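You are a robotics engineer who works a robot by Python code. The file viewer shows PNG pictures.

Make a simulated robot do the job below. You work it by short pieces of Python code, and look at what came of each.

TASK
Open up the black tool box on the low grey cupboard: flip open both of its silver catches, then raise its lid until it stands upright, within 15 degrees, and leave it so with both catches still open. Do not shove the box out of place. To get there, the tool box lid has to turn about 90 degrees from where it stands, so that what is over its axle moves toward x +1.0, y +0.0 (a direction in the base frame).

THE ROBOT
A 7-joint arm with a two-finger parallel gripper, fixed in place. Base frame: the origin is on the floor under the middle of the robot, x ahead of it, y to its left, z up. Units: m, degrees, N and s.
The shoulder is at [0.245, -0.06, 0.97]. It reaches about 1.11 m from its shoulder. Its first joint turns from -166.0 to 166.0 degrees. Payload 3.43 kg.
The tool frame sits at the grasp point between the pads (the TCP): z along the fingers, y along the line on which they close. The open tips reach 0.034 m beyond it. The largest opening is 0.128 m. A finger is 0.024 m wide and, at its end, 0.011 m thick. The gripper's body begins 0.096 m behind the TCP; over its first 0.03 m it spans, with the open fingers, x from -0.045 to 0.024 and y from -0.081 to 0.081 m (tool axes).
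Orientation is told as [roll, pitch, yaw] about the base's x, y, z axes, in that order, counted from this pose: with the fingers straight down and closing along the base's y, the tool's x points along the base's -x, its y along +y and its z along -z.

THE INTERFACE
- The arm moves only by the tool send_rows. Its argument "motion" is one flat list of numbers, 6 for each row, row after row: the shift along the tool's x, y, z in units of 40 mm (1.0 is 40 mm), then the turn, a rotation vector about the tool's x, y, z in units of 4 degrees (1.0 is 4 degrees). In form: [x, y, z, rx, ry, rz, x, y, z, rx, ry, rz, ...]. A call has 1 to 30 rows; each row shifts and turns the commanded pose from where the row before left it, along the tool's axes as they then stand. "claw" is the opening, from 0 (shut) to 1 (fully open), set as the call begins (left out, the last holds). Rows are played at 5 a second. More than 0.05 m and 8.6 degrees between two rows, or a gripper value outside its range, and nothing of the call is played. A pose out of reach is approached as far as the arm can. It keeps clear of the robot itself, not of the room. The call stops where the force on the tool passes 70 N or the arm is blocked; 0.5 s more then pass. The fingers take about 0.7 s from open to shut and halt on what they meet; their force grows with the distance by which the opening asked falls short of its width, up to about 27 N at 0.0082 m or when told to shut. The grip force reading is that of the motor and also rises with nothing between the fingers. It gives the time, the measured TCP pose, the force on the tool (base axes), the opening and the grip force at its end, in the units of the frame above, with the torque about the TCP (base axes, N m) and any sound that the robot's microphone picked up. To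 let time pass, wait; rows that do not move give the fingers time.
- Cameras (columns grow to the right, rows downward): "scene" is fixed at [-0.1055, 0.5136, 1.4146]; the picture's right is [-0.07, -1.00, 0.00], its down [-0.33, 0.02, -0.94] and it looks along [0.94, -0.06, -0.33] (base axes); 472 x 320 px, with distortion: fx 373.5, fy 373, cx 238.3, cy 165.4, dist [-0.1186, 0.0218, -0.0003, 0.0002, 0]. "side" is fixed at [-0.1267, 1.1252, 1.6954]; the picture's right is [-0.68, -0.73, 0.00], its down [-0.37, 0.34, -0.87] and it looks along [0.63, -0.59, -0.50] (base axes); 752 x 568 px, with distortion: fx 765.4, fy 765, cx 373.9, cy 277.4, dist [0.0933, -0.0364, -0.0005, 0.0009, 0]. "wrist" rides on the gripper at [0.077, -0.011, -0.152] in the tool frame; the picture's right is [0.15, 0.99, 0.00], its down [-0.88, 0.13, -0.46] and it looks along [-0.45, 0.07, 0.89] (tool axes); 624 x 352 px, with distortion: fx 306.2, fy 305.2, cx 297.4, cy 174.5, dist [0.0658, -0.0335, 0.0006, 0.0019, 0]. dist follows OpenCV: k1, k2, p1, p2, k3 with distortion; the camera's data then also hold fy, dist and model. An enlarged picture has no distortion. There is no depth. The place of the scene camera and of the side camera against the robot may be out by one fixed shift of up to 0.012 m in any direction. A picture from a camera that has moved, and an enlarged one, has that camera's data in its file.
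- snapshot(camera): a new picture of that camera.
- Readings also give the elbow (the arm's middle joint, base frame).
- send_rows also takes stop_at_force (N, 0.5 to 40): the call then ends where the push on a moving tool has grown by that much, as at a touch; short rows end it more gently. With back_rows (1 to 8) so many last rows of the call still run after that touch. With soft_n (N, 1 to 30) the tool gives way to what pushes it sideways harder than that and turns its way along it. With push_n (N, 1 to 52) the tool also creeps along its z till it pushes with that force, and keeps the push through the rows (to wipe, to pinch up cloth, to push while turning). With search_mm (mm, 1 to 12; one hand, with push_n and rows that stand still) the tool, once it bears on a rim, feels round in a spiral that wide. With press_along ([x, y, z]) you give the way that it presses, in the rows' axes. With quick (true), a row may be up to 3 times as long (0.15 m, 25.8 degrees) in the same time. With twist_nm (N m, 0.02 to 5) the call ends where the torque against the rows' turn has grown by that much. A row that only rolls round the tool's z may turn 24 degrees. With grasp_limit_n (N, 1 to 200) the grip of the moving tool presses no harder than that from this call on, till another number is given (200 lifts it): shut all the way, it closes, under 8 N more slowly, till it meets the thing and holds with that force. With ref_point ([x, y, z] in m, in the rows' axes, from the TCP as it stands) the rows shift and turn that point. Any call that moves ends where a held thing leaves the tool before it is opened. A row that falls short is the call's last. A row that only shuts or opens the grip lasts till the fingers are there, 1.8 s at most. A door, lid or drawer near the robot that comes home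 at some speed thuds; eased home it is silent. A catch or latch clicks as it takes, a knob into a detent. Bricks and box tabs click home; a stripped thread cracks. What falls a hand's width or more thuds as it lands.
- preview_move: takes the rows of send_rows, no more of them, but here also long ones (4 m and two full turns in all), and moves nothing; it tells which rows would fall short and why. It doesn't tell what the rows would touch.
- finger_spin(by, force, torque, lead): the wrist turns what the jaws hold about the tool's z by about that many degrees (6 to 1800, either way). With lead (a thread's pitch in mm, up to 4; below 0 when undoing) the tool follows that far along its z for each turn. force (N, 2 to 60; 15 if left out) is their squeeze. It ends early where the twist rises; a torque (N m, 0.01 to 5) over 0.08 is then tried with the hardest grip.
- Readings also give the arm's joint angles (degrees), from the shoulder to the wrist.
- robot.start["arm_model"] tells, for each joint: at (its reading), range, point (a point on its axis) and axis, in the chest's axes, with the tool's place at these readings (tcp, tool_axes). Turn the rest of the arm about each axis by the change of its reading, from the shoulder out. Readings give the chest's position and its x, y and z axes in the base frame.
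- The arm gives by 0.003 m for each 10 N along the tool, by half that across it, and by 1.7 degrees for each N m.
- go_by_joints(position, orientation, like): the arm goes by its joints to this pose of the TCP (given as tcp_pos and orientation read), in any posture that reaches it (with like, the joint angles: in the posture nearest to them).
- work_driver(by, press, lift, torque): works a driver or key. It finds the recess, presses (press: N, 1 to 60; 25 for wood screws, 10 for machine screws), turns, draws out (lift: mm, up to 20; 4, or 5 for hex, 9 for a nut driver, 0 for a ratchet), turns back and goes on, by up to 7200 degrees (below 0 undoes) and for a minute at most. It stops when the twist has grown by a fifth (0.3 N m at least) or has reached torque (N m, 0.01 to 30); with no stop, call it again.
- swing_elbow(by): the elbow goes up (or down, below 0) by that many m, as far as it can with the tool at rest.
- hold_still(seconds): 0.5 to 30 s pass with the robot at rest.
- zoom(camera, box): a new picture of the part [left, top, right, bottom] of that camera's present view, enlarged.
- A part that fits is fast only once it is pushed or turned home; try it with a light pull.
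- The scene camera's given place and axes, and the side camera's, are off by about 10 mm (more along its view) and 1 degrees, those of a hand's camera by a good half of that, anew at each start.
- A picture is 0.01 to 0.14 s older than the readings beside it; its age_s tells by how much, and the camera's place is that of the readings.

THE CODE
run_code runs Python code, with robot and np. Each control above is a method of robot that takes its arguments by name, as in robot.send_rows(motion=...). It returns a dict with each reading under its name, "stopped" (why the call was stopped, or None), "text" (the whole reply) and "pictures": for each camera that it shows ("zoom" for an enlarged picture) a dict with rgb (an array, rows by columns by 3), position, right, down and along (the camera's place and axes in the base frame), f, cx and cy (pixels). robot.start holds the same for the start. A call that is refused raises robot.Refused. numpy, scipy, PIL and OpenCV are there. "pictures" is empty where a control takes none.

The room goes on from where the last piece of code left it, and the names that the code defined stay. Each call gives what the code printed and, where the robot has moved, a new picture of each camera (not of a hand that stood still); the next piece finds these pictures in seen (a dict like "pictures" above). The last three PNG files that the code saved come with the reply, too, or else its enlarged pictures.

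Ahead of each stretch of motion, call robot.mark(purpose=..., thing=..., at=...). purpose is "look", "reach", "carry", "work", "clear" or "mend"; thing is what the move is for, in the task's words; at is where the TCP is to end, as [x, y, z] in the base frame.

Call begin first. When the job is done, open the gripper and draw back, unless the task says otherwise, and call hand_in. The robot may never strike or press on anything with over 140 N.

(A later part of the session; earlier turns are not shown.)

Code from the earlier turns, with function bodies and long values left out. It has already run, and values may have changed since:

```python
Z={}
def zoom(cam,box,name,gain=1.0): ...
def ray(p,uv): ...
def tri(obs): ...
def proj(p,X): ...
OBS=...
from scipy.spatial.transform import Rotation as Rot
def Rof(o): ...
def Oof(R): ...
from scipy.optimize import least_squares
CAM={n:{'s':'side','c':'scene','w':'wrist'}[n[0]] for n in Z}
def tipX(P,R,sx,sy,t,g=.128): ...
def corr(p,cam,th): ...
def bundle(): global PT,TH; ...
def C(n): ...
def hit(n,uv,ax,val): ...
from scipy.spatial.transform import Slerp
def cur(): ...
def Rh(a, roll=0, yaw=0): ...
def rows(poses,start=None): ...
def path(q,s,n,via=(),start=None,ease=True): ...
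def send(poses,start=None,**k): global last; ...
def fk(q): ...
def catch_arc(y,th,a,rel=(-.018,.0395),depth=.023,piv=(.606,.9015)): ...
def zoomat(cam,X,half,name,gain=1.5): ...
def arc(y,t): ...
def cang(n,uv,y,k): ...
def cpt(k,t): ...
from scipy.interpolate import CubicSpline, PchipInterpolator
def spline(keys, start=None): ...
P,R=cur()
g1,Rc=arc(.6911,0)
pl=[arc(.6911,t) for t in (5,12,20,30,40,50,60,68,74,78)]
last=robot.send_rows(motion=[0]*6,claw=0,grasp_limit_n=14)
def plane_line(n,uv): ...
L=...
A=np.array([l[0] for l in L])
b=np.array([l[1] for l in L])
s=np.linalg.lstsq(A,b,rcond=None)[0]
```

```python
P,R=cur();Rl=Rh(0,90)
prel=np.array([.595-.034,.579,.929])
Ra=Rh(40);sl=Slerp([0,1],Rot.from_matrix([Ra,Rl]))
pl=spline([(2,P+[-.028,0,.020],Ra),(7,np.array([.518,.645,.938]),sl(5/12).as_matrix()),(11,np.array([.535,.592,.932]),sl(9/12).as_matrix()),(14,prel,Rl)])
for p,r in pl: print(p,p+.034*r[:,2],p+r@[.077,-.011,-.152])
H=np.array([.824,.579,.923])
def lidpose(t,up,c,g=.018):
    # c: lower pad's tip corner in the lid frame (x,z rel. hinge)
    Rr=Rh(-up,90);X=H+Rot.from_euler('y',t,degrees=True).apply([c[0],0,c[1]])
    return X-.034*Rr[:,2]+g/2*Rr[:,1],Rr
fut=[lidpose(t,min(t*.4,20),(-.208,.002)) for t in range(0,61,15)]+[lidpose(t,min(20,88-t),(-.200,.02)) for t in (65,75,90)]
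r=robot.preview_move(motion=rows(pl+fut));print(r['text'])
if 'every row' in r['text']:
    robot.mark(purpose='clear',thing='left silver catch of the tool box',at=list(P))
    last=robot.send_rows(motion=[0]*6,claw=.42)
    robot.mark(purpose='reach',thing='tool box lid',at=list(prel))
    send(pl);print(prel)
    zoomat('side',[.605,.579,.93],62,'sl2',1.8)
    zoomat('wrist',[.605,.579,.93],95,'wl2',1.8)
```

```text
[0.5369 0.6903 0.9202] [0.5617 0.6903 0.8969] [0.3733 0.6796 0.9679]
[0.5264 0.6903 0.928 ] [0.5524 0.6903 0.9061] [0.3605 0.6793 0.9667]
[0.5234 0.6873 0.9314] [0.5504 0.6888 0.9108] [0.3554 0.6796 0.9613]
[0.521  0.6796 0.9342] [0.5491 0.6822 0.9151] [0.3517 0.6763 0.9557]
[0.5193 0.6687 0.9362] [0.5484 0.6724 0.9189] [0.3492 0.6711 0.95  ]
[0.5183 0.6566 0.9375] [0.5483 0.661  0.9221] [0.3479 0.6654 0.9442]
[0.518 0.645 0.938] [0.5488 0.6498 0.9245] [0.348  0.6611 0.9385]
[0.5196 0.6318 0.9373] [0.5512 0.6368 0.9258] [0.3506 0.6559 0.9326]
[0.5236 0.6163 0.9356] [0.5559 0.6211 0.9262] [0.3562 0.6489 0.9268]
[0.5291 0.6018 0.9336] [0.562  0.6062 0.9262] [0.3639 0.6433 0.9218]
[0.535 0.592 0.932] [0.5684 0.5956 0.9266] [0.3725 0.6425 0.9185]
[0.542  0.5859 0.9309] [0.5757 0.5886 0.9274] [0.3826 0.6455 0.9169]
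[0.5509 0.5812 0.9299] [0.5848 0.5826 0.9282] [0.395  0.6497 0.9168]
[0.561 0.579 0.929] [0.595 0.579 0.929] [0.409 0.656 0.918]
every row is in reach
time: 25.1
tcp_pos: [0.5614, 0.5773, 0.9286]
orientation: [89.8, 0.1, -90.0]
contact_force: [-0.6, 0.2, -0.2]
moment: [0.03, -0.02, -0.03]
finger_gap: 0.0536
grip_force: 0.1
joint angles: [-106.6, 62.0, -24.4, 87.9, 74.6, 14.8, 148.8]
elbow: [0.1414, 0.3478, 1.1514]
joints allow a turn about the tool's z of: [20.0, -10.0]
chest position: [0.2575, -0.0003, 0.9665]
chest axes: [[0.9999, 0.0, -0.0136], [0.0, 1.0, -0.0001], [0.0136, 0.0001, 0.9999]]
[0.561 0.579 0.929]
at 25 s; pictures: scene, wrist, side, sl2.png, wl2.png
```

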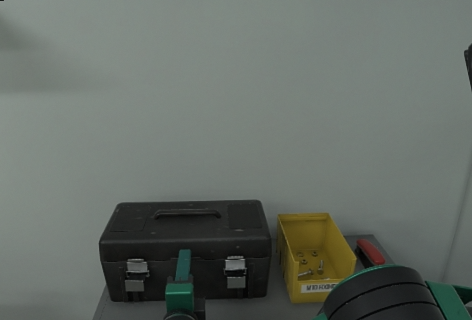

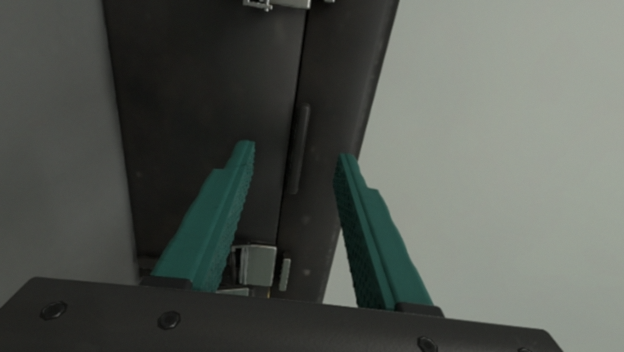

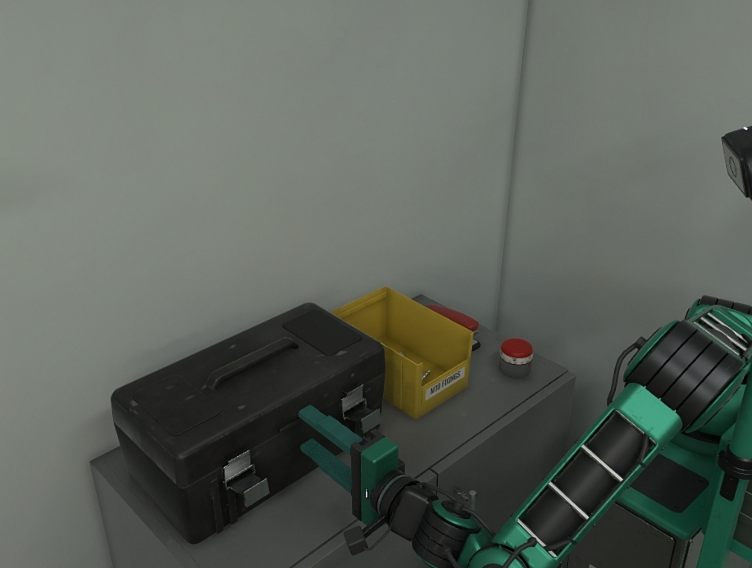

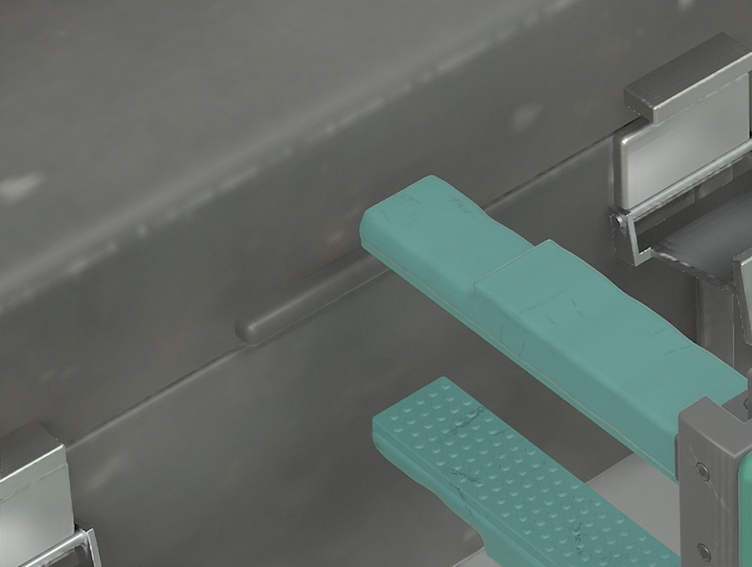

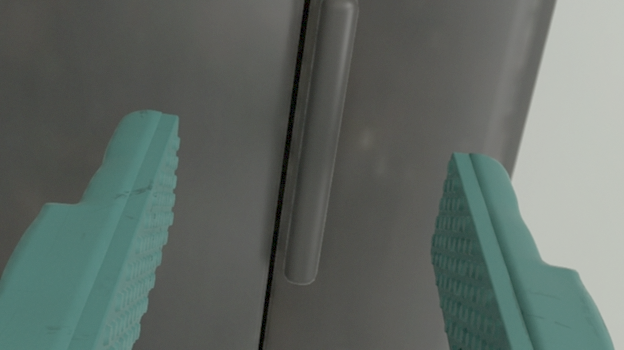

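```python
P,R=cur();g=last['finger_gap']
new=[('sl2',tipX(P,R,1,-1,0,g),(373,418)),('sl2',tipX(P,R,-1,-1,0,g),(444,376)),('sl2',tipX(P,R,1,1,0,g),(361,245)),
('wl2',tipX(P,R,1,-1,0,g),(179,116)),('wl2',tipX(P,R,1,1,0,g),(453,153)),('wl2',tipX(P,R,-1,1,0,g),(431,255))]
off={}
for n,X,uv in new: off.setdefault(n,[]).append(proj(C(n),X)-uv);print(n,X,proj(C(n),X)-uv)
off={n:np.mean(v,0) for n,v in off.items()}
zs=[hit('wl2',np.array(uv)+off['wl2'],0,x) for uv,x in [((282,162),.618),((288,162),.618),((301,162),.614),((334,165),.614)]];print(np.array(zs))
print([hit('sl2',np.array(uv)+off['sl2'],2,zs[1][2]) for uv in [(70,445),(490,205),(620,128)]])
print('lip end',hit('wl2',np.array((300,284))+off['wl2'],0,.613),hit('sl2',np.array((250,328))+off['sl2'],2,zs[3][2]-.001))
print(fk(last['joint angles']))
```

```text
sl2 [0.5953 0.5888 0.9017] [ 2.0437 -6.2422]
sl2 [0.5953 0.5658 0.9017] [ 2.5025 -5.6137]
sl2 [0.5955 0.5888 0.9553] [ 3.3125 -0.9161]
wl2 [0.5953 0.5888 0.9017] [ 1.2454 16.4995]
wl2 [0.5955 0.5888 0.9553] [-6.6169 16.9727]
wl2 [0.5955 0.5658 0.9553] [-7.122  12.8357]
[[0.618  0.5714 0.9223]
 [0.618  0.5716 0.9236]
 [0.614  0.5739 0.9264]
 [0.614  0.5743 0.9338]]
[array([0.6167, 0.6637, 0.9236]), array([0.6185, 0.5308, 0.9236]), array([0.62  , 0.4851, 0.9236])]
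lip end [0.613  0.5429 0.9305] [0.6127 0.6118 0.9328]
(array([0.5481, 0.5783, 0.9366]), array([[-0.0015, -0.0107,  1.    ],
       [ 1.    , -0.0007,  0.0015],
       [ 0.0007,  0.9999,  0.0107]]), array([[ 0.2443, -0.0604,  0.8202],
       [ 0.2442, -0.0604,  0.9702],
       [ 0.2098,  0.0553,  1.0344],
       [ 0.1407,  0.3471,  1.1509],
       [ 0.2139,  0.5588,  0.9215],
       [ 0.2971,  0.5778,  0.9339],
       [ 0.3671,  0.5779,  0.9347]]))
at 25 s; pictures: none, as the robot has not moved
```

```python
gl=np.array([.6160-.034,.5785,.930])
robot.mark(purpose='reach',thing='tool box lid',at=list(gl))
send(path(gl,Rl,5),claw=.145)
zoomat('side',[.610,.579,.93],50,'sl3',1.8)
zoomat('wrist',[.610,.579,.93],60,'wl3',1.8)
P,R=cur();g=last['finger_gap']
for n in ('sl3','wl3'):print([proj(C(n),tipX(P,R,sx,sy,0,g)).round(1) for sx,sy in((1,-1),(-1,-1),(1,1))])
```

```text
time: 26.6
tcp_pos: [0.5813, 0.5806, 0.9298]
orientation: [90.0, -0.4, -90.1]
contact_force: [-0.6, 0.1, 0.0]
moment: [0.0, 0.01, -0.04]
finger_gap: 0.0236
grip_force: 0.0
joint angles: [-106.9, 63.0, -28.7, 87.7, 70.5, 15.5, 149.1]
elbow: [0.1378, 0.3517, 1.1453]
joints allow a turn about the tool's z of: [20.0, 0.0]
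chest position: [0.2575, -0.0003, 0.9665]
chest axes: [[0.9999, 0.0, -0.0136], [0.0, 1.0, -0.0001], [0.0136, 0.0001, 0.9999]]
[array([312.9, 350.6]), array([402.4, 299.8]), array([305.8, 259.9])]
[array([234.1,  54.4]), array([213.2, 214. ]), array([420.1,  80.7])]
at 27 s; pictures: scene, wrist, side, sl3.png, wl3.png
```

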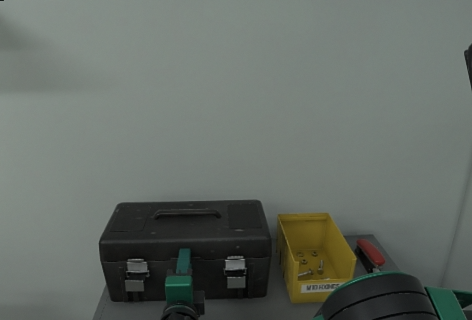

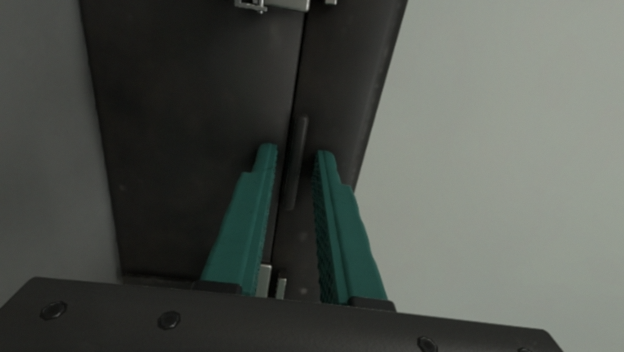

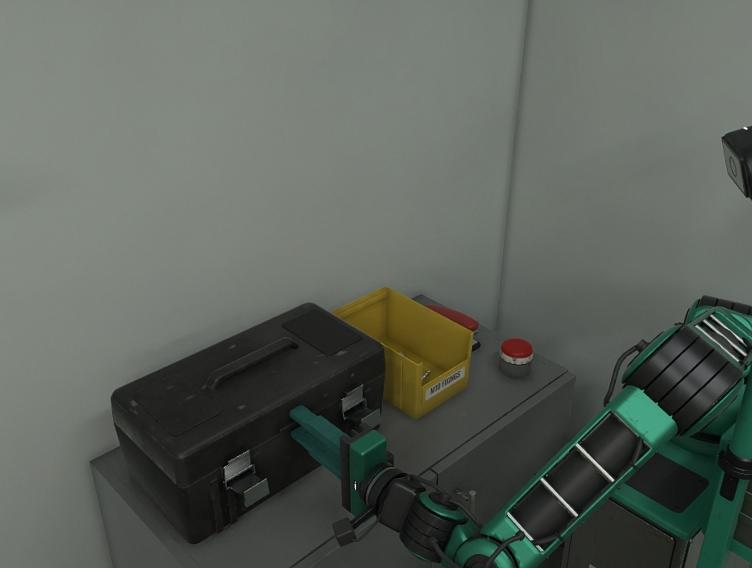

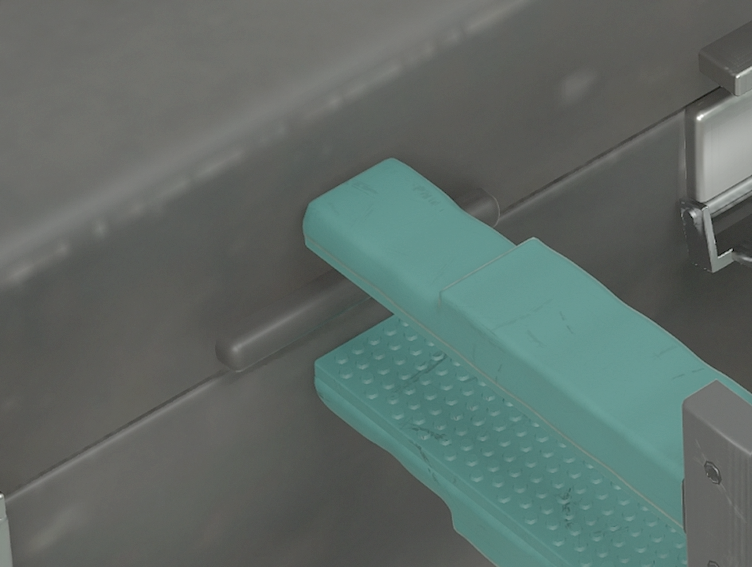

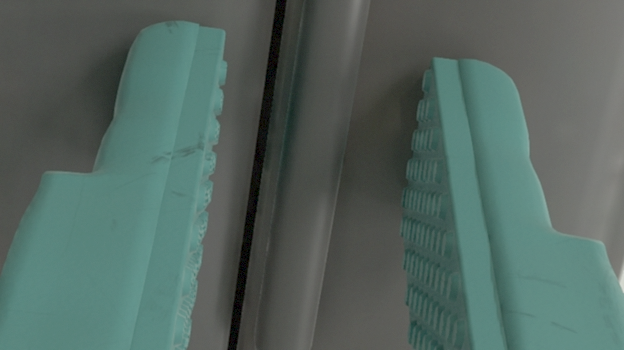

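```python
a=hit('wl3',(225,30),0,.6153);b=hit('wl3',(283,30),0,.618);c=hit('wl3',(434,57),0,.6153);print(a,b,c)
dz=b[2]-a[2]
print(hit('sl3',(315,360),2,.9236-dz),hit('sl3',(305,247),2,.9236+c[2]-b[2]),hit('sl3',(10,499),2,.9236),hit('sl3',(200,385),2,.9236),hit('sl3',(510,210),2,.9236))
```

```text
[0.6153 0.595  0.9164] [0.618  0.5951 0.9236] [0.6153 0.5956 0.9426]
[0.6143 0.5923 0.9164] [0.6176 0.5905 0.9427] [0.615  0.6658 0.9236] [0.6169 0.6186 0.9236] [0.6174 0.5386 0.9236]
at 27 s; pictures: none, as the robot has not moved
```

```python
H=np.array([.824,.580,.923]);G=.0236
pl=[lidpose(t,0,(-.2075,.003),G) for t in (-1.3,0,1,2.5,4.5,7,10,13,16)]
print([p for p,r in pl])
robot.mark(purpose='work',thing='tool box lid',at=list(pl[-1][0]))
send(pl,stop_at_force=12)
zoomat('side',[.63,.579,.97],110,'sl4',1.8)
zoomat('wrist',cur()[0]+[.03,0,0],70,'wl4',1.8)
zoomat('scene',[.65,.579,.95],105,'cl4',1.8)
```

```text
[array([0.5825, 0.58  , 0.9331]), array([0.5825, 0.58  , 0.9378]), array([0.5826, 0.58  , 0.9414]), array([0.5828, 0.58  , 0.9468]), array([0.5834, 0.58  , 0.9541]), array([0.5844, 0.58  , 0.9631]), array([0.5862, 0.58  , 0.9738]), array([0.5885, 0.58  , 0.9844]), array([0.5914, 0.58  , 0.9949])]
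time: 29.7
tcp_pos: [0.5913, 0.58, 0.9949]
orientation: [90.1, 0.2, -89.9]
contact_force: [-1.5, 0.2, -0.7]
moment: [-0.04, 0.1, 0.0]
finger_gap: 0.0183
grip_force: 0.8
joint angles: [-107.0, 57.2, -30.3, 87.8, 70.2, 14.5, 143.9]
elbow: [0.1489, 0.3332, 1.1877]
joints allow a turn about the tool's z of: [30.0, 0.0]
chest position: [0.2575, -0.0003, 0.9665]
chest axes: [[0.9999, 0.0, -0.0136], [0.0, 1.0, -0.0001], [0.0136, 0.0001, 0.9999]]
at 30 s; pictures: scene, wrist, side, sl4.png, wl4.png, cl4.png
```

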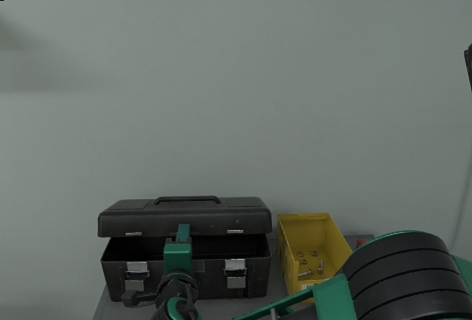

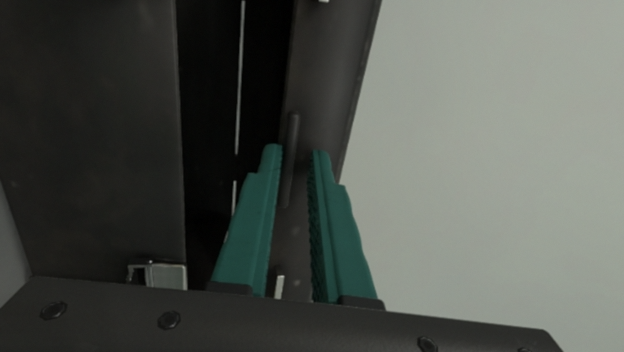

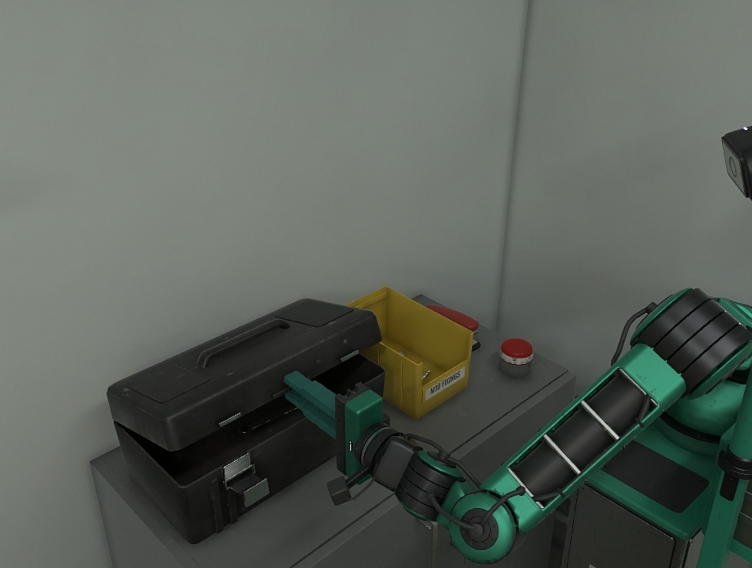

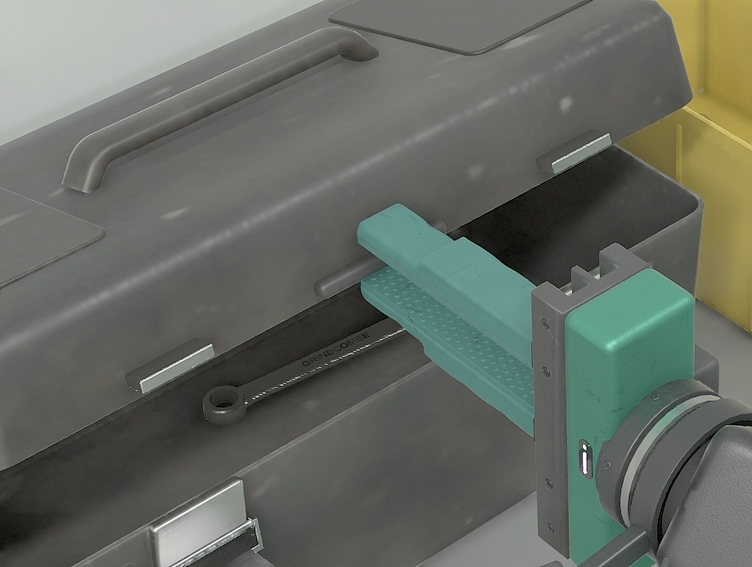

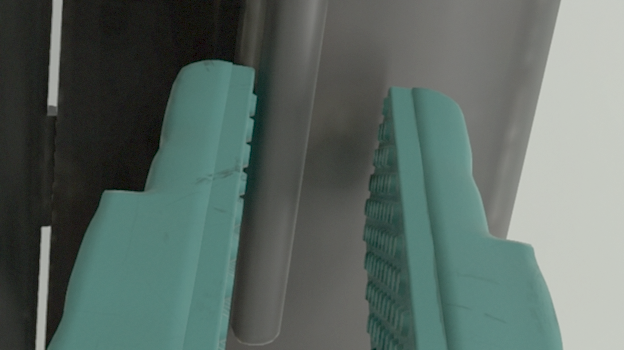

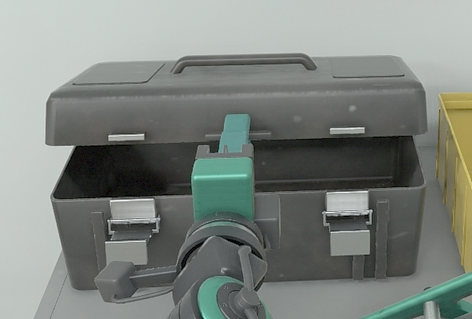

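```python
def lidX(X0,t,H_=None):
    h=H if H_ is None else H_
    return h+Rot.from_euler('y',t,degrees=True).apply(np.array(X0)-h)
zoomat('side',lidX([.612,.691,.932],17),50,'sk1',1.8)
zoomat('side',lidX([.612,.468,.932],17),50,'sk2',1.8)
zoomat('side',lidX([.72,.72,.97],17),75,'sk3',1.8)
print(hit('sa5',(250,160),1,.7075),hit('sa5',(375,89),1,.675),hit('sa3',(277,170),1,.4845))
```

```text
[0.6064 0.7075 0.9339] [0.6019 0.675  0.9388] [0.6081 0.4845 0.9346]
at 30 s; pictures: sk1.png, sk2.png, sk3.png
```

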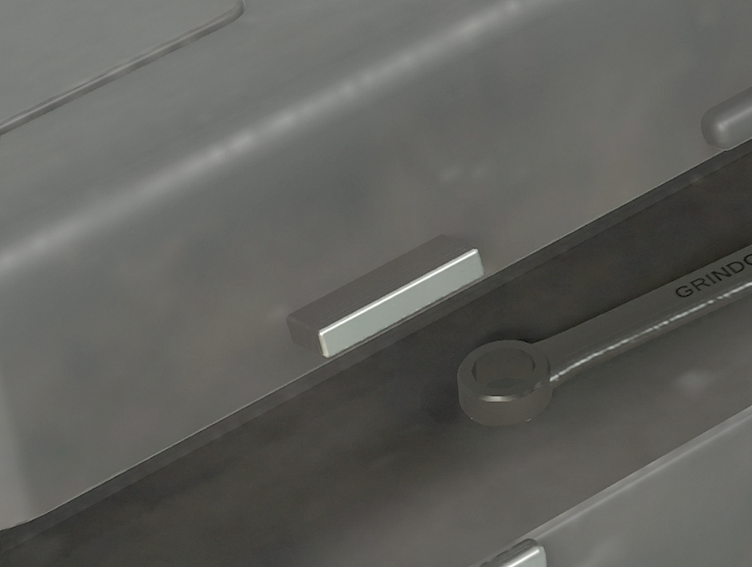

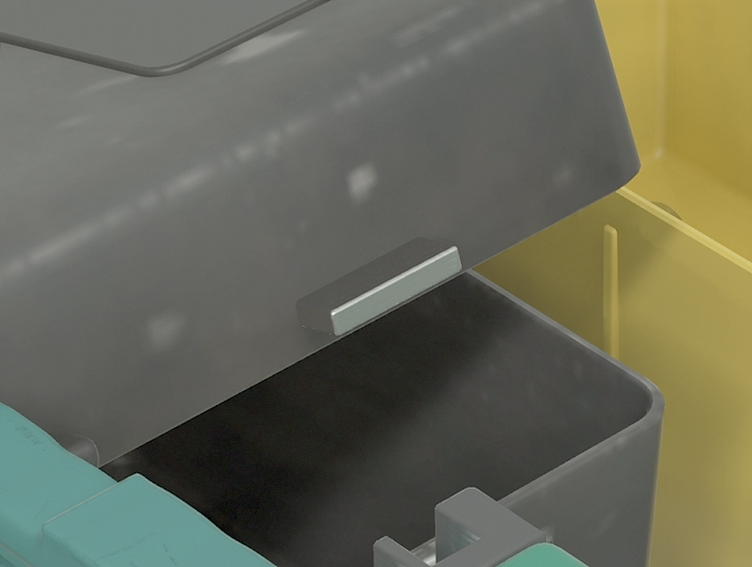

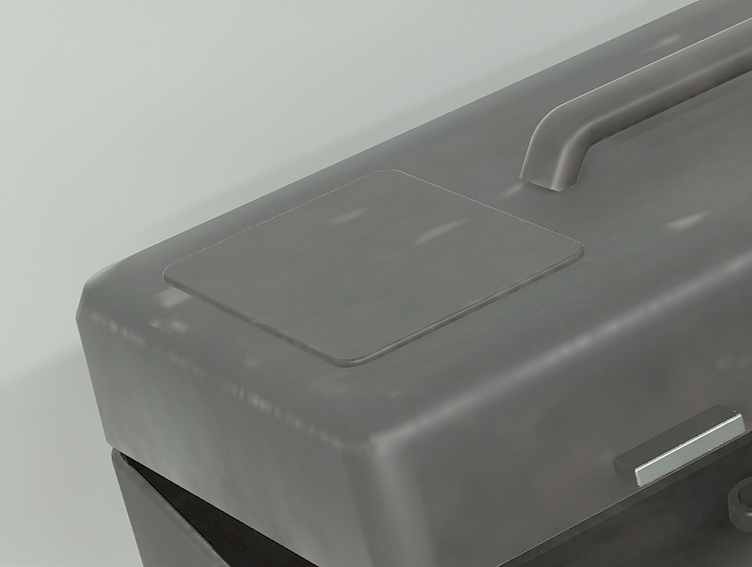

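```python
LF={'k1L':hit('sa5',(250,160),1,.7055),'k1R':hit('sa5',(375,89),2,.9335),'k2L':hit('sa3',(277,170),2,.9335),'k2R':hit('sa3',(377,113),2,.9335),
'm1':hit('sb',(418,54),2,.980),'m2':hit('sb',(478,88),2,.980),'m3':hit('sb',(637,118),2,.979),'m4':hit('sb',(308,104),2,.979),'m5':hit('sa3',(313,55),0,.621),'m6':hit('sa3',(149,179),0,.620)}
for k in LF:print(k,LF[k])
LO=[[('k1L','sk1',(322,332)),('k1R','sk1',(477,249)),('k2L','sk2',(333,310)),('k2R','sk2',(457,246)),('m1','sk3',(349,217)),('m2','sk3',(440,232)),('m3','sk3',(687,221)),('m4','sk3',(172,296)),('m5','sk2',(362,181)),('m6','sk2',(163,330))]]
def fitH():
    def res(v): return np.concatenate([proj(C(n),lidX(LF[k],v[2+i],np.array([v[0],.58,v[1]])))-uv for i,L in enumerate(LO) for k,n,uv in L])
    S=least_squares(res,[.824,.923]+[30]*len(LO));print(S.x,np.sqrt(np.diag(np.linalg.inv(S.jac.T@S.jac)))*1.5,S.fun.round(1));return S.x
fitH()
print(fk(last['joint angles'])[2])
```

```text
k1L [0.6101 0.7055 0.9302]
k1R [0.6072 0.6719 0.9335]
k2L [0.6092 0.4836 0.9335]
k2R [0.6096 0.4477 0.9335]
m1 [0.7594 0.7067 0.98  ]
m2 [0.7158 0.6991 0.98  ]
m3 [0.6457 0.6552 0.979 ]
m4 [0.7615 0.7646 0.979 ]
m5 [0.621  0.4602 0.9528]
m6 [0.62   0.518  0.9426]
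[ 0.8224  0.9256 17.0295] [0.0016 0.0008 0.1414] [ 2.3  3.8  1.1 -3.5 -1.4  3.3  0.8  0.9  0.7 -0.9 -2.8  0.1 -4.4 -3.5 -0.2  1.1 -0.2 -2.3  1.4  0.2]
[[ 0.2443 -0.0604  0.8202]
 [ 0.2442 -0.0604  0.9702]
 [ 0.2107  0.0495  1.0442]
 [ 0.1467  0.3306  1.1871]
 [ 0.2427  0.5617  0.9866]
 [ 0.326   0.5792  1.0005]
 [ 0.396   0.5793  1.0014]]
at 30 s; pictures: none, as the robot has not moved
```

```python
H=np.array([.823,.580,.924]);G=.0183
def upof(t): return float(np.interp(t,[17,55],[0,17]))
def ride(t,a=.002):
    ph=np.radians(t+upof(t));return lidpose(t,upof(t),(-.205-a,min(.0022,a/np.tan(ph)-.0004)),G)
print(ride(17)[0],cur()[0])
pl=[ride(t) for t in (19,22,25,28,31,34,37,40,43,46,48)]
fut=[ride(53)]+[lidpose(t,72-t,(-.1965,.017),G) for t in (55,62,70,80,90)]
r=robot.preview_move(motion=rows(pl+fut));print(r['text'])
if 'every row' in r['text']:
    robot.mark(purpose='work',thing='tool box lid',at=list(pl[-1][0]))
    send(pl,stop_at_force=9);print(pl[-1][0])
    zoomat('side',lidX([.612,.66,.932],48),70,'sk4',1.8)
    zoomat('side',lidX([.612,.50,.932],48),70,'sk5',1.8)
    zoomat('wrist',cur()[0]+.03*cur()[1][:,2],70,'wl5',2.0)
```

```text
[0.5917 0.58   0.9958] [0.5913 0.58   0.9949]
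every row is in reach
time: 34.3
tcp_pos: [0.6494, 0.5797, 1.0794]
orientation: [103.9, -0.2, -90.2]
contact_force: [-1.2, -0.4, -0.2]
moment: [-0.04, 0.07, 0.0]
finger_gap: 0.0181
grip_force: 0.1
joint angles: [-104.3, 59.7, -38.4, 84.3, 72.0, 6.3, 141.4]
elbow: [0.1673, 0.3461, 1.171]
joints allow a turn about the tool's z of: [30.0, -60.0]
chest position: [0.2575, -0.0004, 0.9665]
chest axes: [[0.9999, 0.0, -0.0136], [0.0, 1.0, 0.0], [0.0136, 0.0, 0.9999]]
[0.6498 0.58   1.079 ]
at 34 s; pictures: scene, wrist, side, sk4.png, sk5.png, wl5.png
```

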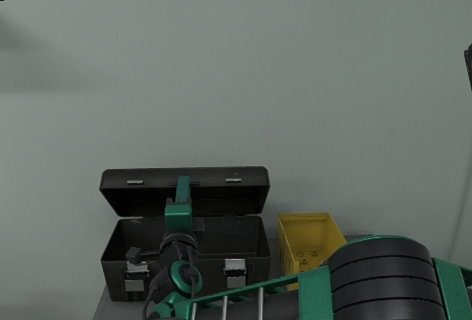

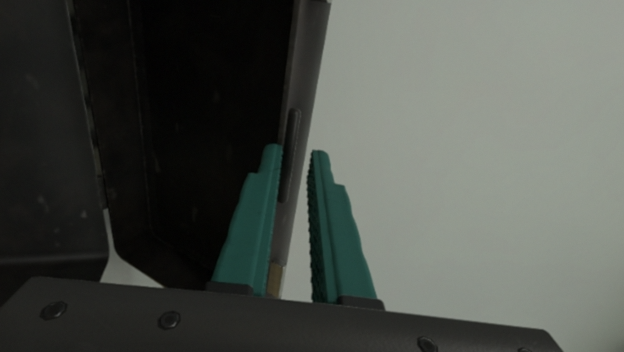

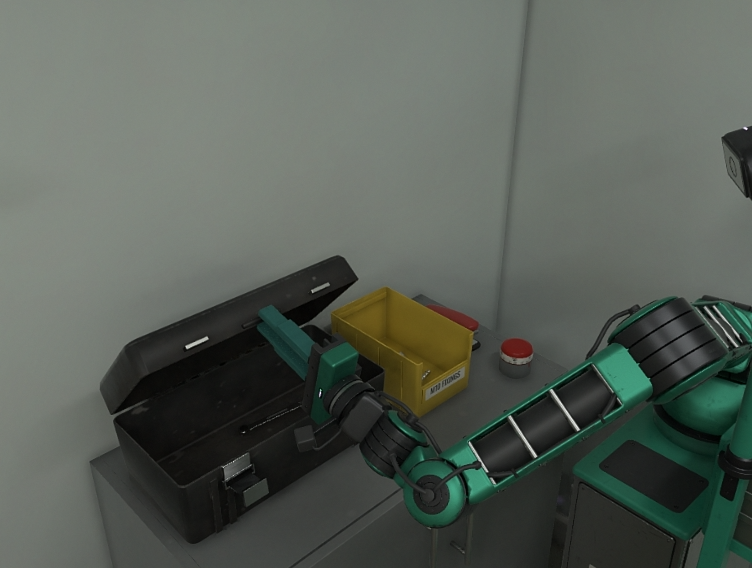

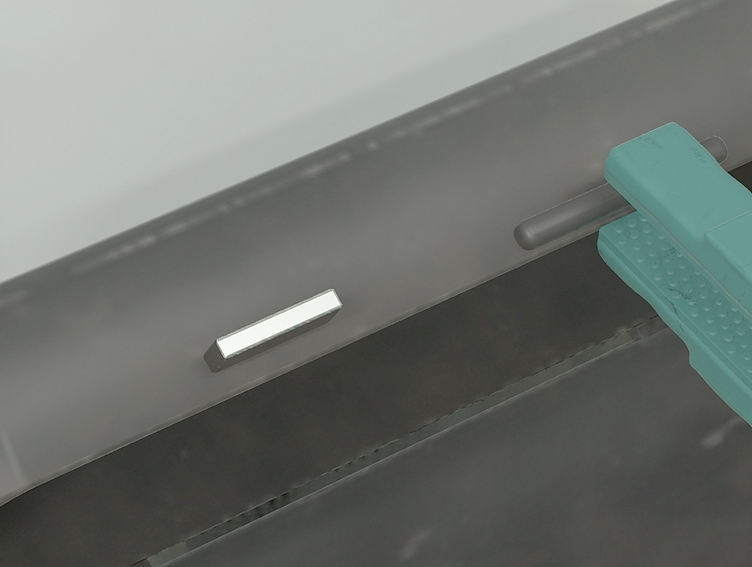

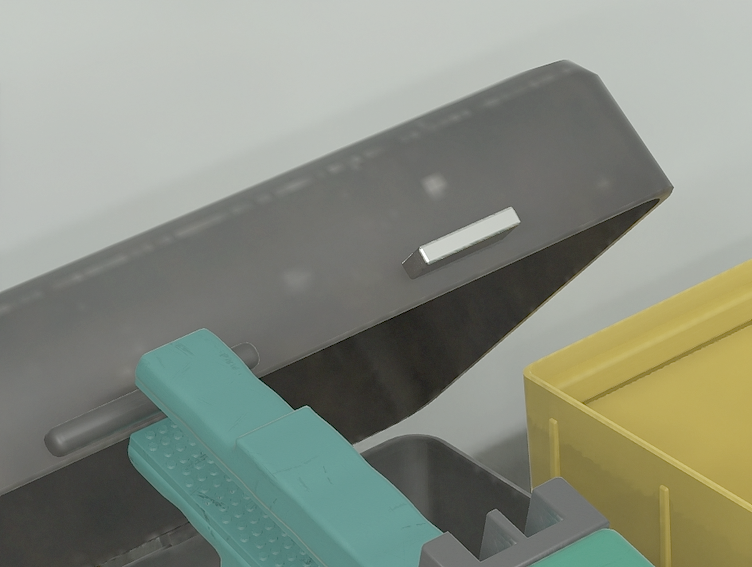

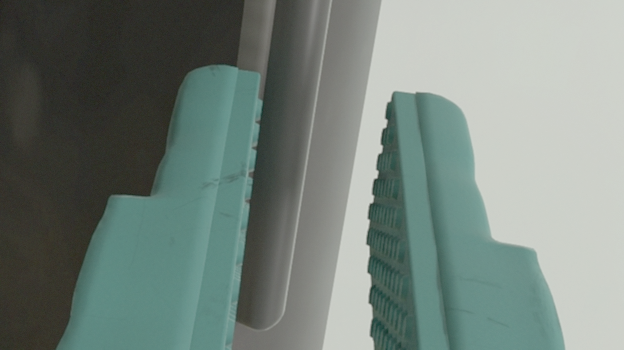

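```python
LO.append([('k1L','sk4',(217,340)),('k1R','sk4',(334,289)),('k2L','sk5',(420,247)),('k2R','sk5',(512,207)),('m5','sk5',(433,184)),('m6','sk5',(296,278))])
v=fitH()
P,R=cur();Cc=tipX(P,R,0,-1,0,G);print(lidX(Cc,-v[-1])-H)
zoomat('wrist',lidX([.70,.56,.96],48),200,'wl6',3.0)
```

```text
[ 0.8211  0.9247 17.0975 49.4967] [0.0013 0.0007 0.1279 0.323 ] [ 1.6  3.9  0.4 -3.4 -2.3  3.5 -0.1  1.1  0.4 -0.3 -3.2  0.5 -5.  -3.2 -0.5  1.7 -1.1 -2.1  0.5  0.5  7.6  4.5 -1.3 -7.9 -1.8  1.2  0.4  0.6 -0.6
 -0.4 -0.8  0. ]
[-0.2075 -0.0004 -0.0048]
at 34 s; pictures: wl6.png
```

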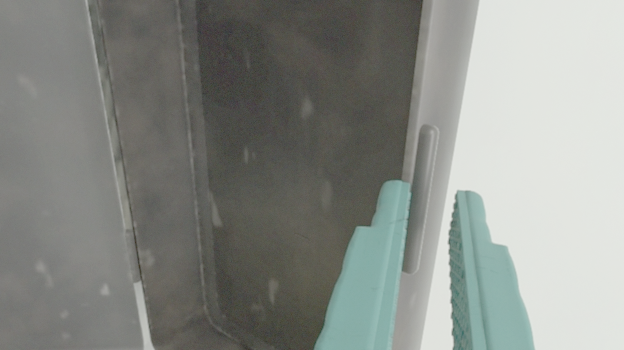

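```python
P0,R0_=pl[-1]
C0=tipX(P0,R0_,0,-1,0,G);d=R0_[:,2];n=R0_[:,1]
def fromC(Cx,up,g=G):
    Rr=Rh(-up,90);return Cx-.034*Rr[:,2]+g/2*Rr[:,1],Rr
pl2=[fromC(C0+a*d+b*n,u) for a,b,u in ((.0008,-.003,14.5),(.003,-.0055,15.5),(.007,-.0065,17),(.012,-.006,18.5),(.016,-.005,20))]
r=robot.preview_move(motion=rows(pl2));print(r['text'])
robot.mark(purpose='work',thing='tool box lid',at=list(pl2[-1][0]))
send(pl2,start=(P0,R0_),stop_at_force=7);print(pl2[-1][0])
zoomat('side',lidX([.612,.52,.932],48),70,'sk6',1.8)
zoomat('wrist',cur()[0]+.02*cur()[1][:,2],90,'wl7',2.0)
```

```text
every row is in reach
time: 35.8
tcp_pos: [0.6676, 0.5791, 1.0742]
orientation: [109.8, -0.1, -90.0]
contact_force: [0.9, 0.6, -1.3]
moment: [0.04, 0.03, 0.02]
finger_gap: 0.0185
grip_force: 1.0
joint angles: [-104.3, 65.7, -44.5, 83.5, 70.7, 5.9, 145.9]
elbow: [0.1672, 0.3623, 1.1338]
joints allow a turn about the tool's z of: [30.0, -70.0]
chest position: [0.2576, -0.0003, 0.9664]
chest axes: [[0.9999, 0.0, -0.0137], [0.0, 1.0, -0.0001], [0.0137, 0.0001, 0.9999]]
[0.6666 0.58   1.0742]
at 36 s; pictures: scene, wrist, side, sk6.png, wl7.png
```

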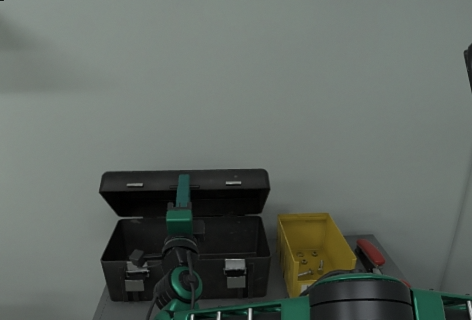

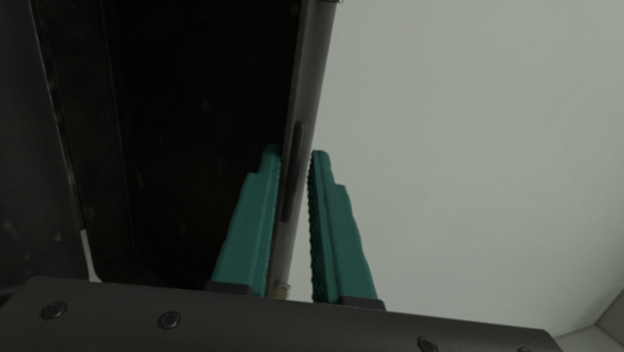

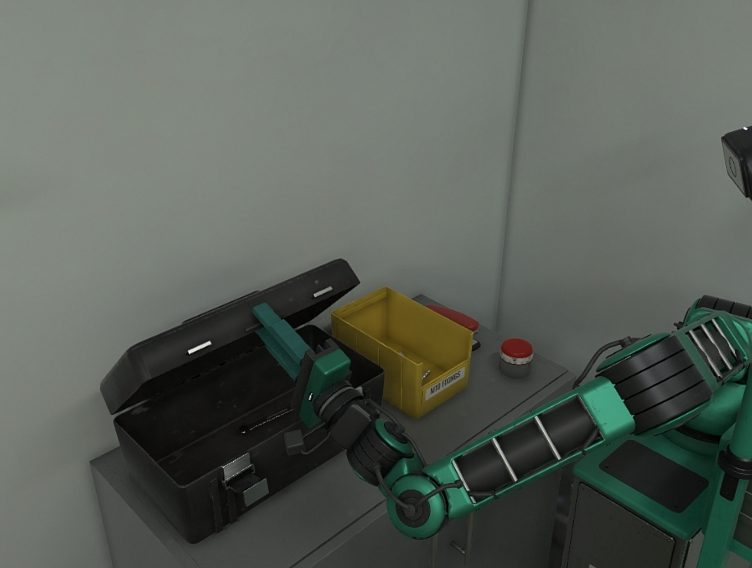

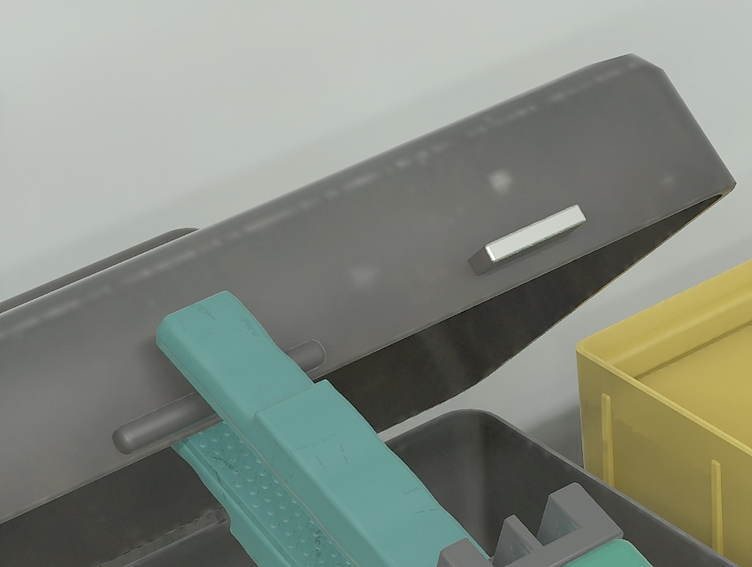

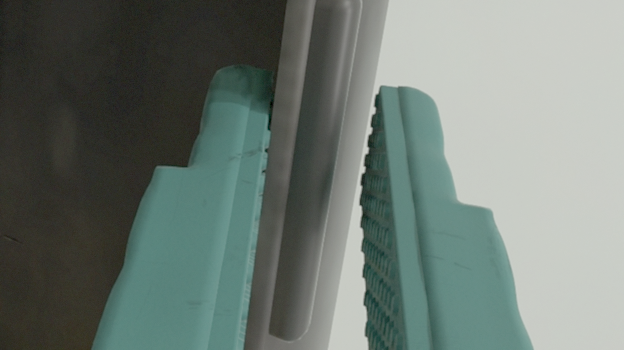

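```python
Pc,Rc_=pl2[-1]
pl3=[(Pc-s*Rc_[:,1],Rc_) for s in (.0004,.0012,.002,.0024,.0024,.0024)]
robot.mark(purpose='work',thing='tool box lid',at=list(pl3[-1][0]))
send(pl3,start=(Pc,Rc_),claw=0,grasp_limit_n=5)
zoomat('side',lidX([.612,.52,.932],48),70,'sk7',1.8)
zoomat('wrist',cur()[0]+.02*cur()[1][:,2],90,'wl8',2.0)
```

```text
time: 37.5
tcp_pos: [0.6664, 0.5792, 1.0727]
orientation: [110.3, 0.0, -90.0]
contact_force: [-2.1, -0.8, 1.1]
mean force: [-1.86, -0.61, 0.37]
moment: [-0.03, -0.01, 0.04]
finger_gap: 0.0135
grip_force: 3.3
joint angles: [-104.1, 66.0, -44.4, 83.3, 71.0, 5.8, 146.2]
elbow: [0.1684, 0.3659, 1.1293]
joints allow a turn about the tool's z of: [30.0, -70.0]
chest position: [0.2574, -0.0004, 0.9665]
chest axes: [[0.9999, 0.0, -0.0135], [0.0, 1.0, 0.0], [0.0135, 0.0, 0.9999]]
at 38 s; pictures: scene, wrist, side, sk7.png, wl8.png
```

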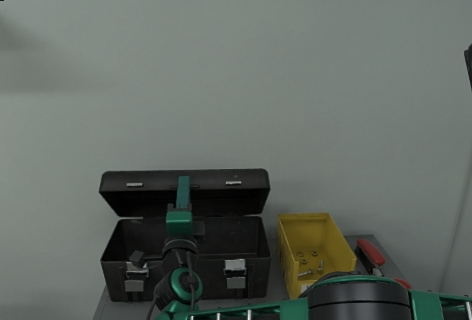

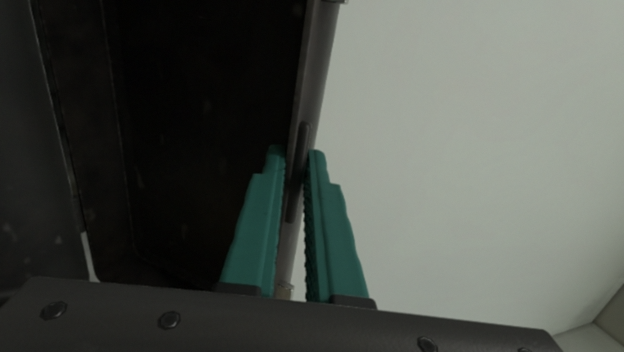

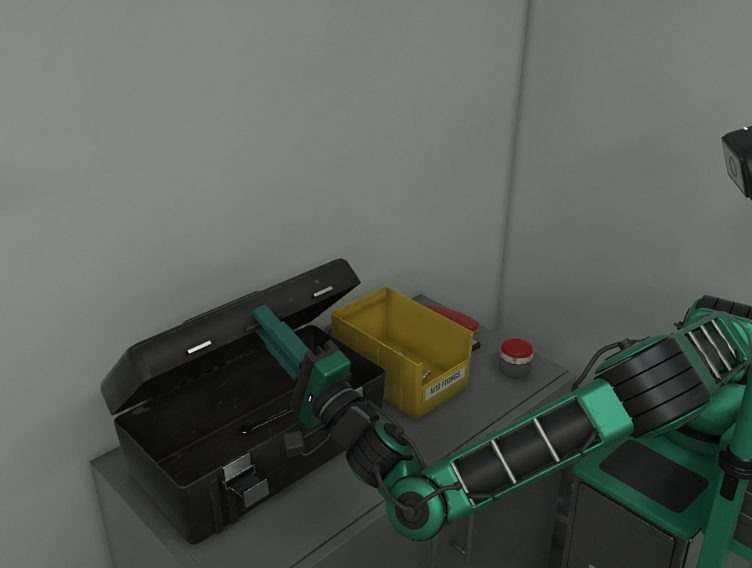

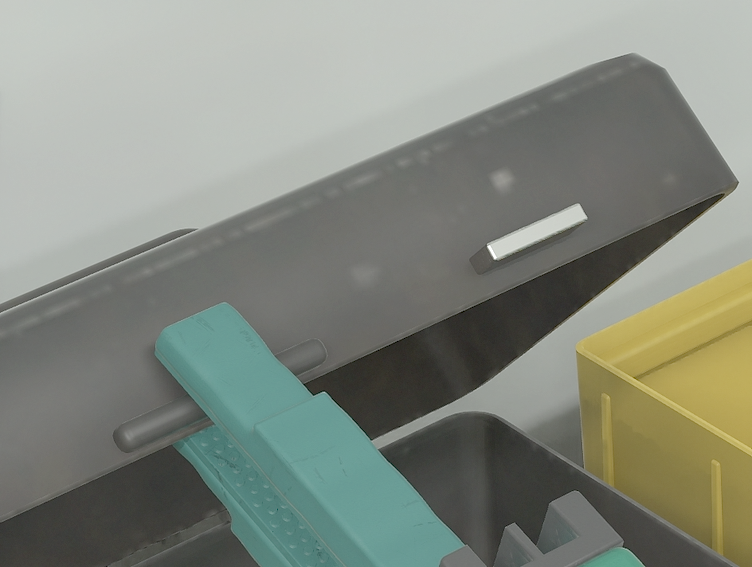

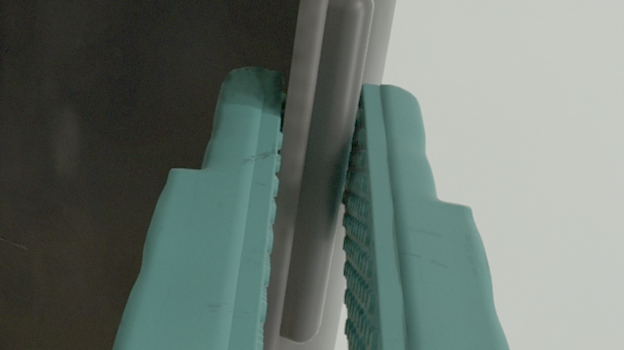

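```python
H=np.array([.8215,.580,.9243]);Pg,Rg=pl3[-1]
def sw(dt): return lidX(Pg,dt),Rot.from_euler('y',dt,degrees=True).as_matrix()@Rg
pl4=[sw(t) for t in (1.5,4,7,10,13,16,19,22,25,28,31,34,36.5,38.5,40)]
r=robot.preview_move(motion=rows(pl4+[sw(45)],start=(Pg,Rg)));print(r['text'])
if 'every row' in r['text']:
    robot.mark(purpose='work',thing='tool box lid',at=list(pl4[-1][0]))
    send(pl4,start=(Pg,Rg),stop_at_force=6);print(pl4[-1][0])
    zoomat('side',lidX([.612,.52,.932],87),70,'sk8',1.8)
    zoomat('side',[.78,.62,1.0],220,'sk9',1.8)
    zoomat('wrist',cur()[0]+.02*cur()[1][:,2],90,'wl9',2.0)
```

```text
every row is in reach
time: 41.6
tcp_pos: [0.7308, 0.5796, 1.1189]
orientation: [89.0, 0.0, -90.2]
contact_force: [-1.7, 0.7, 3.5]
moment: [-0.01, -0.04, -0.01]
finger_gap: 0.0132
grip_force: 2.8
joint angles: [-98.4, 51.5, -41.0, 78.3, 55.8, 13.7, 131.5]
elbow: [0.2175, 0.3166, 1.2316]
joints allow a turn about the tool's z of: [50.0, -150.0]
chest position: [0.2574, -0.0004, 0.9665]
chest axes: [[0.9999, 0.0, -0.0135], [0.0, 1.0, 0.0], [0.0135, 0.0, 0.9999]]
stopped in row 9: the force on the tool changed by as much as was asked; the commanded pose now lies on the row's line, as far along as the tool got
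[0.7984 0.58   1.1364]
at 42 s; pictures: scene, wrist, side, sk8.png, sk9.png, wl9.png
```

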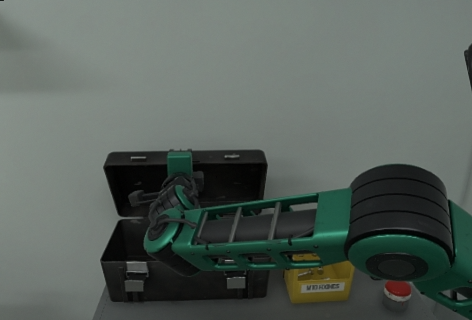

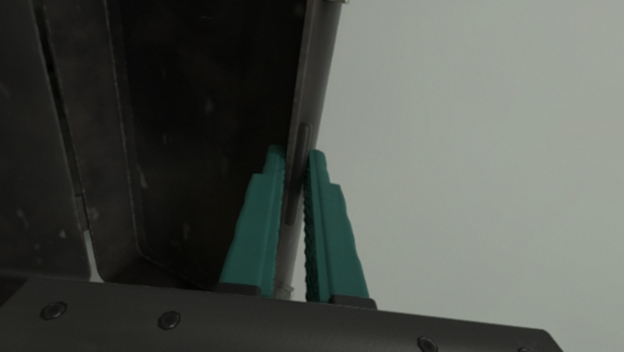

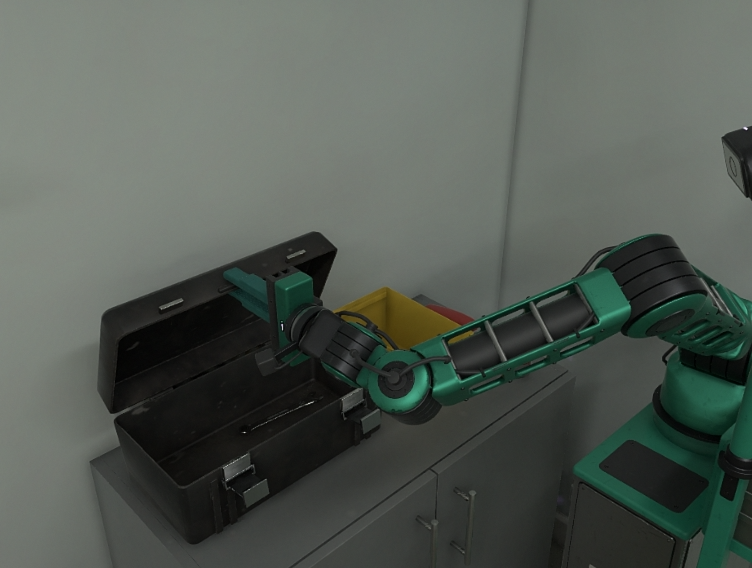

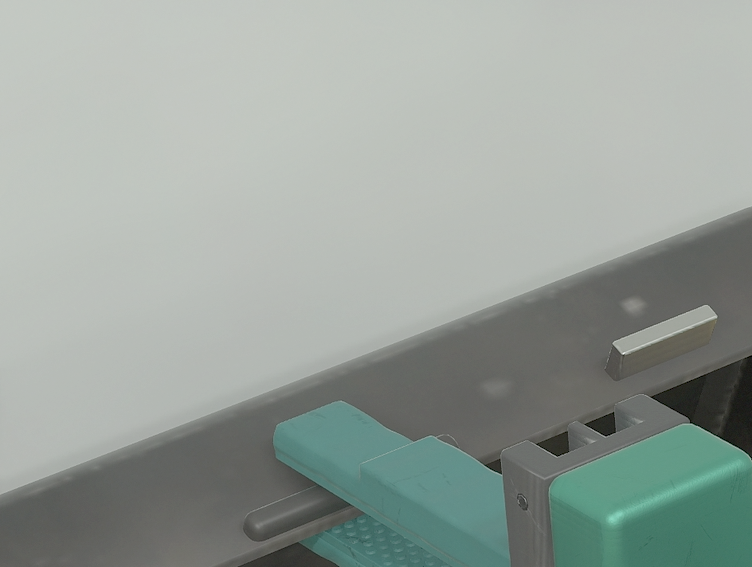

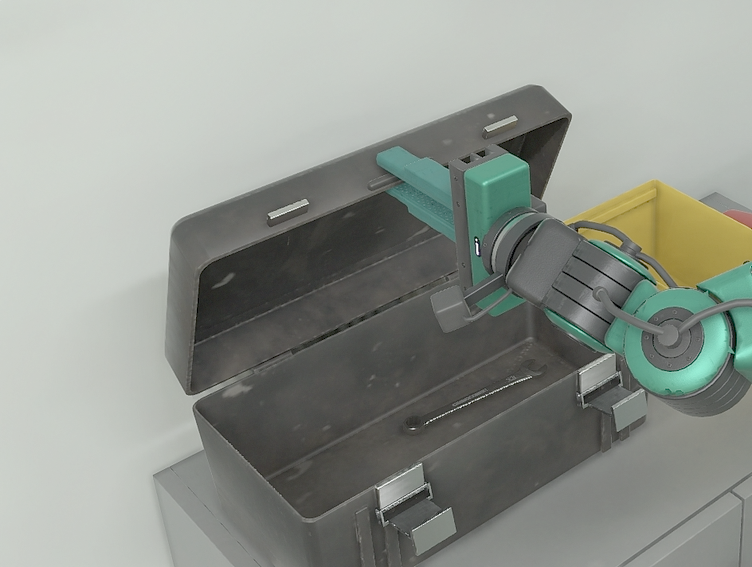

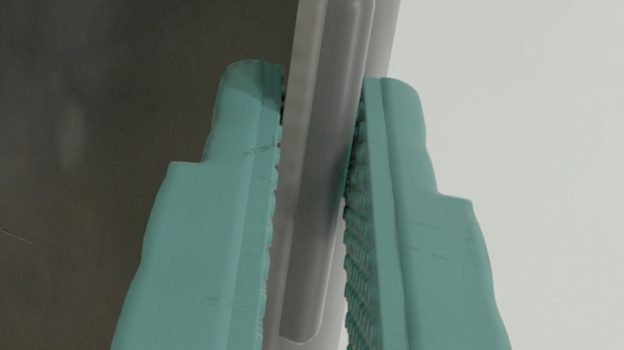

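```python
LO.append([('k2L','sk8',(613,344)),('k2R','sk8',(707,304)),('m5','sk8',(632,305)),('m6','sk8',(494,387))])
v=fitH()
zoom('side',[440,130,580,340],'scorner',1.0);CAM['scorner']='side'
zoom('scene',[400,120,472,320],'ccorner',1.0);CAM['ccorner']='scene'
im=Z['scene0']['rgb'].astype(float).mean(2)
for r_ in (190,210,230,250,270):
    row=im[r_-2:r_+3,425:472].mean(0);print(r_,425+row.argmin())
im2=Z['side0']['rgb'].astype(float).mean(2)
for r_ in (220,250,280,310):
    row=im2[r_-2:r_+3,485:525].mean(0);print(r_,485+row.argmin(),hit('side0',(485+row.argmin(),r_),0,.9))
for r_ in (190,210,230,250,270):
    row=im[r_-2:r_+3,425:472].mean(0);print(hit('scene0',(425+row.argmin(),r_),0,.9))
zoomat('side',[.824,.74,.924],50,'shinge',2.2)
```

```text
[ 0.8241  0.9244 16.8509 48.8058 67.8061] [0.001  0.0007 0.1055 0.2557 0.3734] [ 1.8  4.1  0.6 -3.1 -2.   3.7  0.1  1.3  0.2 -1.9 -3.2 -0.6 -4.6 -3.5 -0.7 -0.  -0.7 -2.1  0.8  0.5  8.7  3.9  0.  -8.4 -0.3  0.5  1.9 -0.2  1.
 -1.9  0.5 -1.2 -1.6  0.5 -0.1  3.9 -2.4  0.8 -1.1 -0.1]
scorner (567, 752, 3) {'position': array([-0.1267,  1.1252,  1.6954]), 'right': array([-0.6798, -0.7334,  0.    ]), 'down': array([-0.3677,  0.3408, -0.8652]), 'along': array([ 0.6346, -0.5882, -0.5013]), 'f': 2073.2, 'cx': 9.8, 'cy': 397.6, 'age_s': 0.062}
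ccorner (319, 472, 3) {'position': array([-0.1055,  0.5136,  1.4146]), 'right': array([-0.0661, -0.9978,  0.    ]), 'down': array([-0.3313,  0.0219, -0.9433]), 'along': array([ 0.9412, -0.0623, -0.332 ]), 'f': 556.8, 'cx': 78.8, 'cy': 71.1, 'age_s': 0.069}
190 466
210 461
230 456
250 451
270 445
220 507 [ 0.9    -0.2884  0.8973]
250 503 [ 0.9    -0.2834  0.8163]
280 501 [ 0.9    -0.2864  0.7289]
310 498 [ 0.9    -0.2851  0.6391]
[ 0.9    -0.2943  0.9536]
[ 0.9    -0.2939  0.8815]
[ 0.9    -0.2941  0.8061]
[ 0.9   -0.295  0.727]
[ 0.9    -0.2926  0.644 ]
at 42 s; pictures: scorner.png, ccorner.png, shinge.png
```

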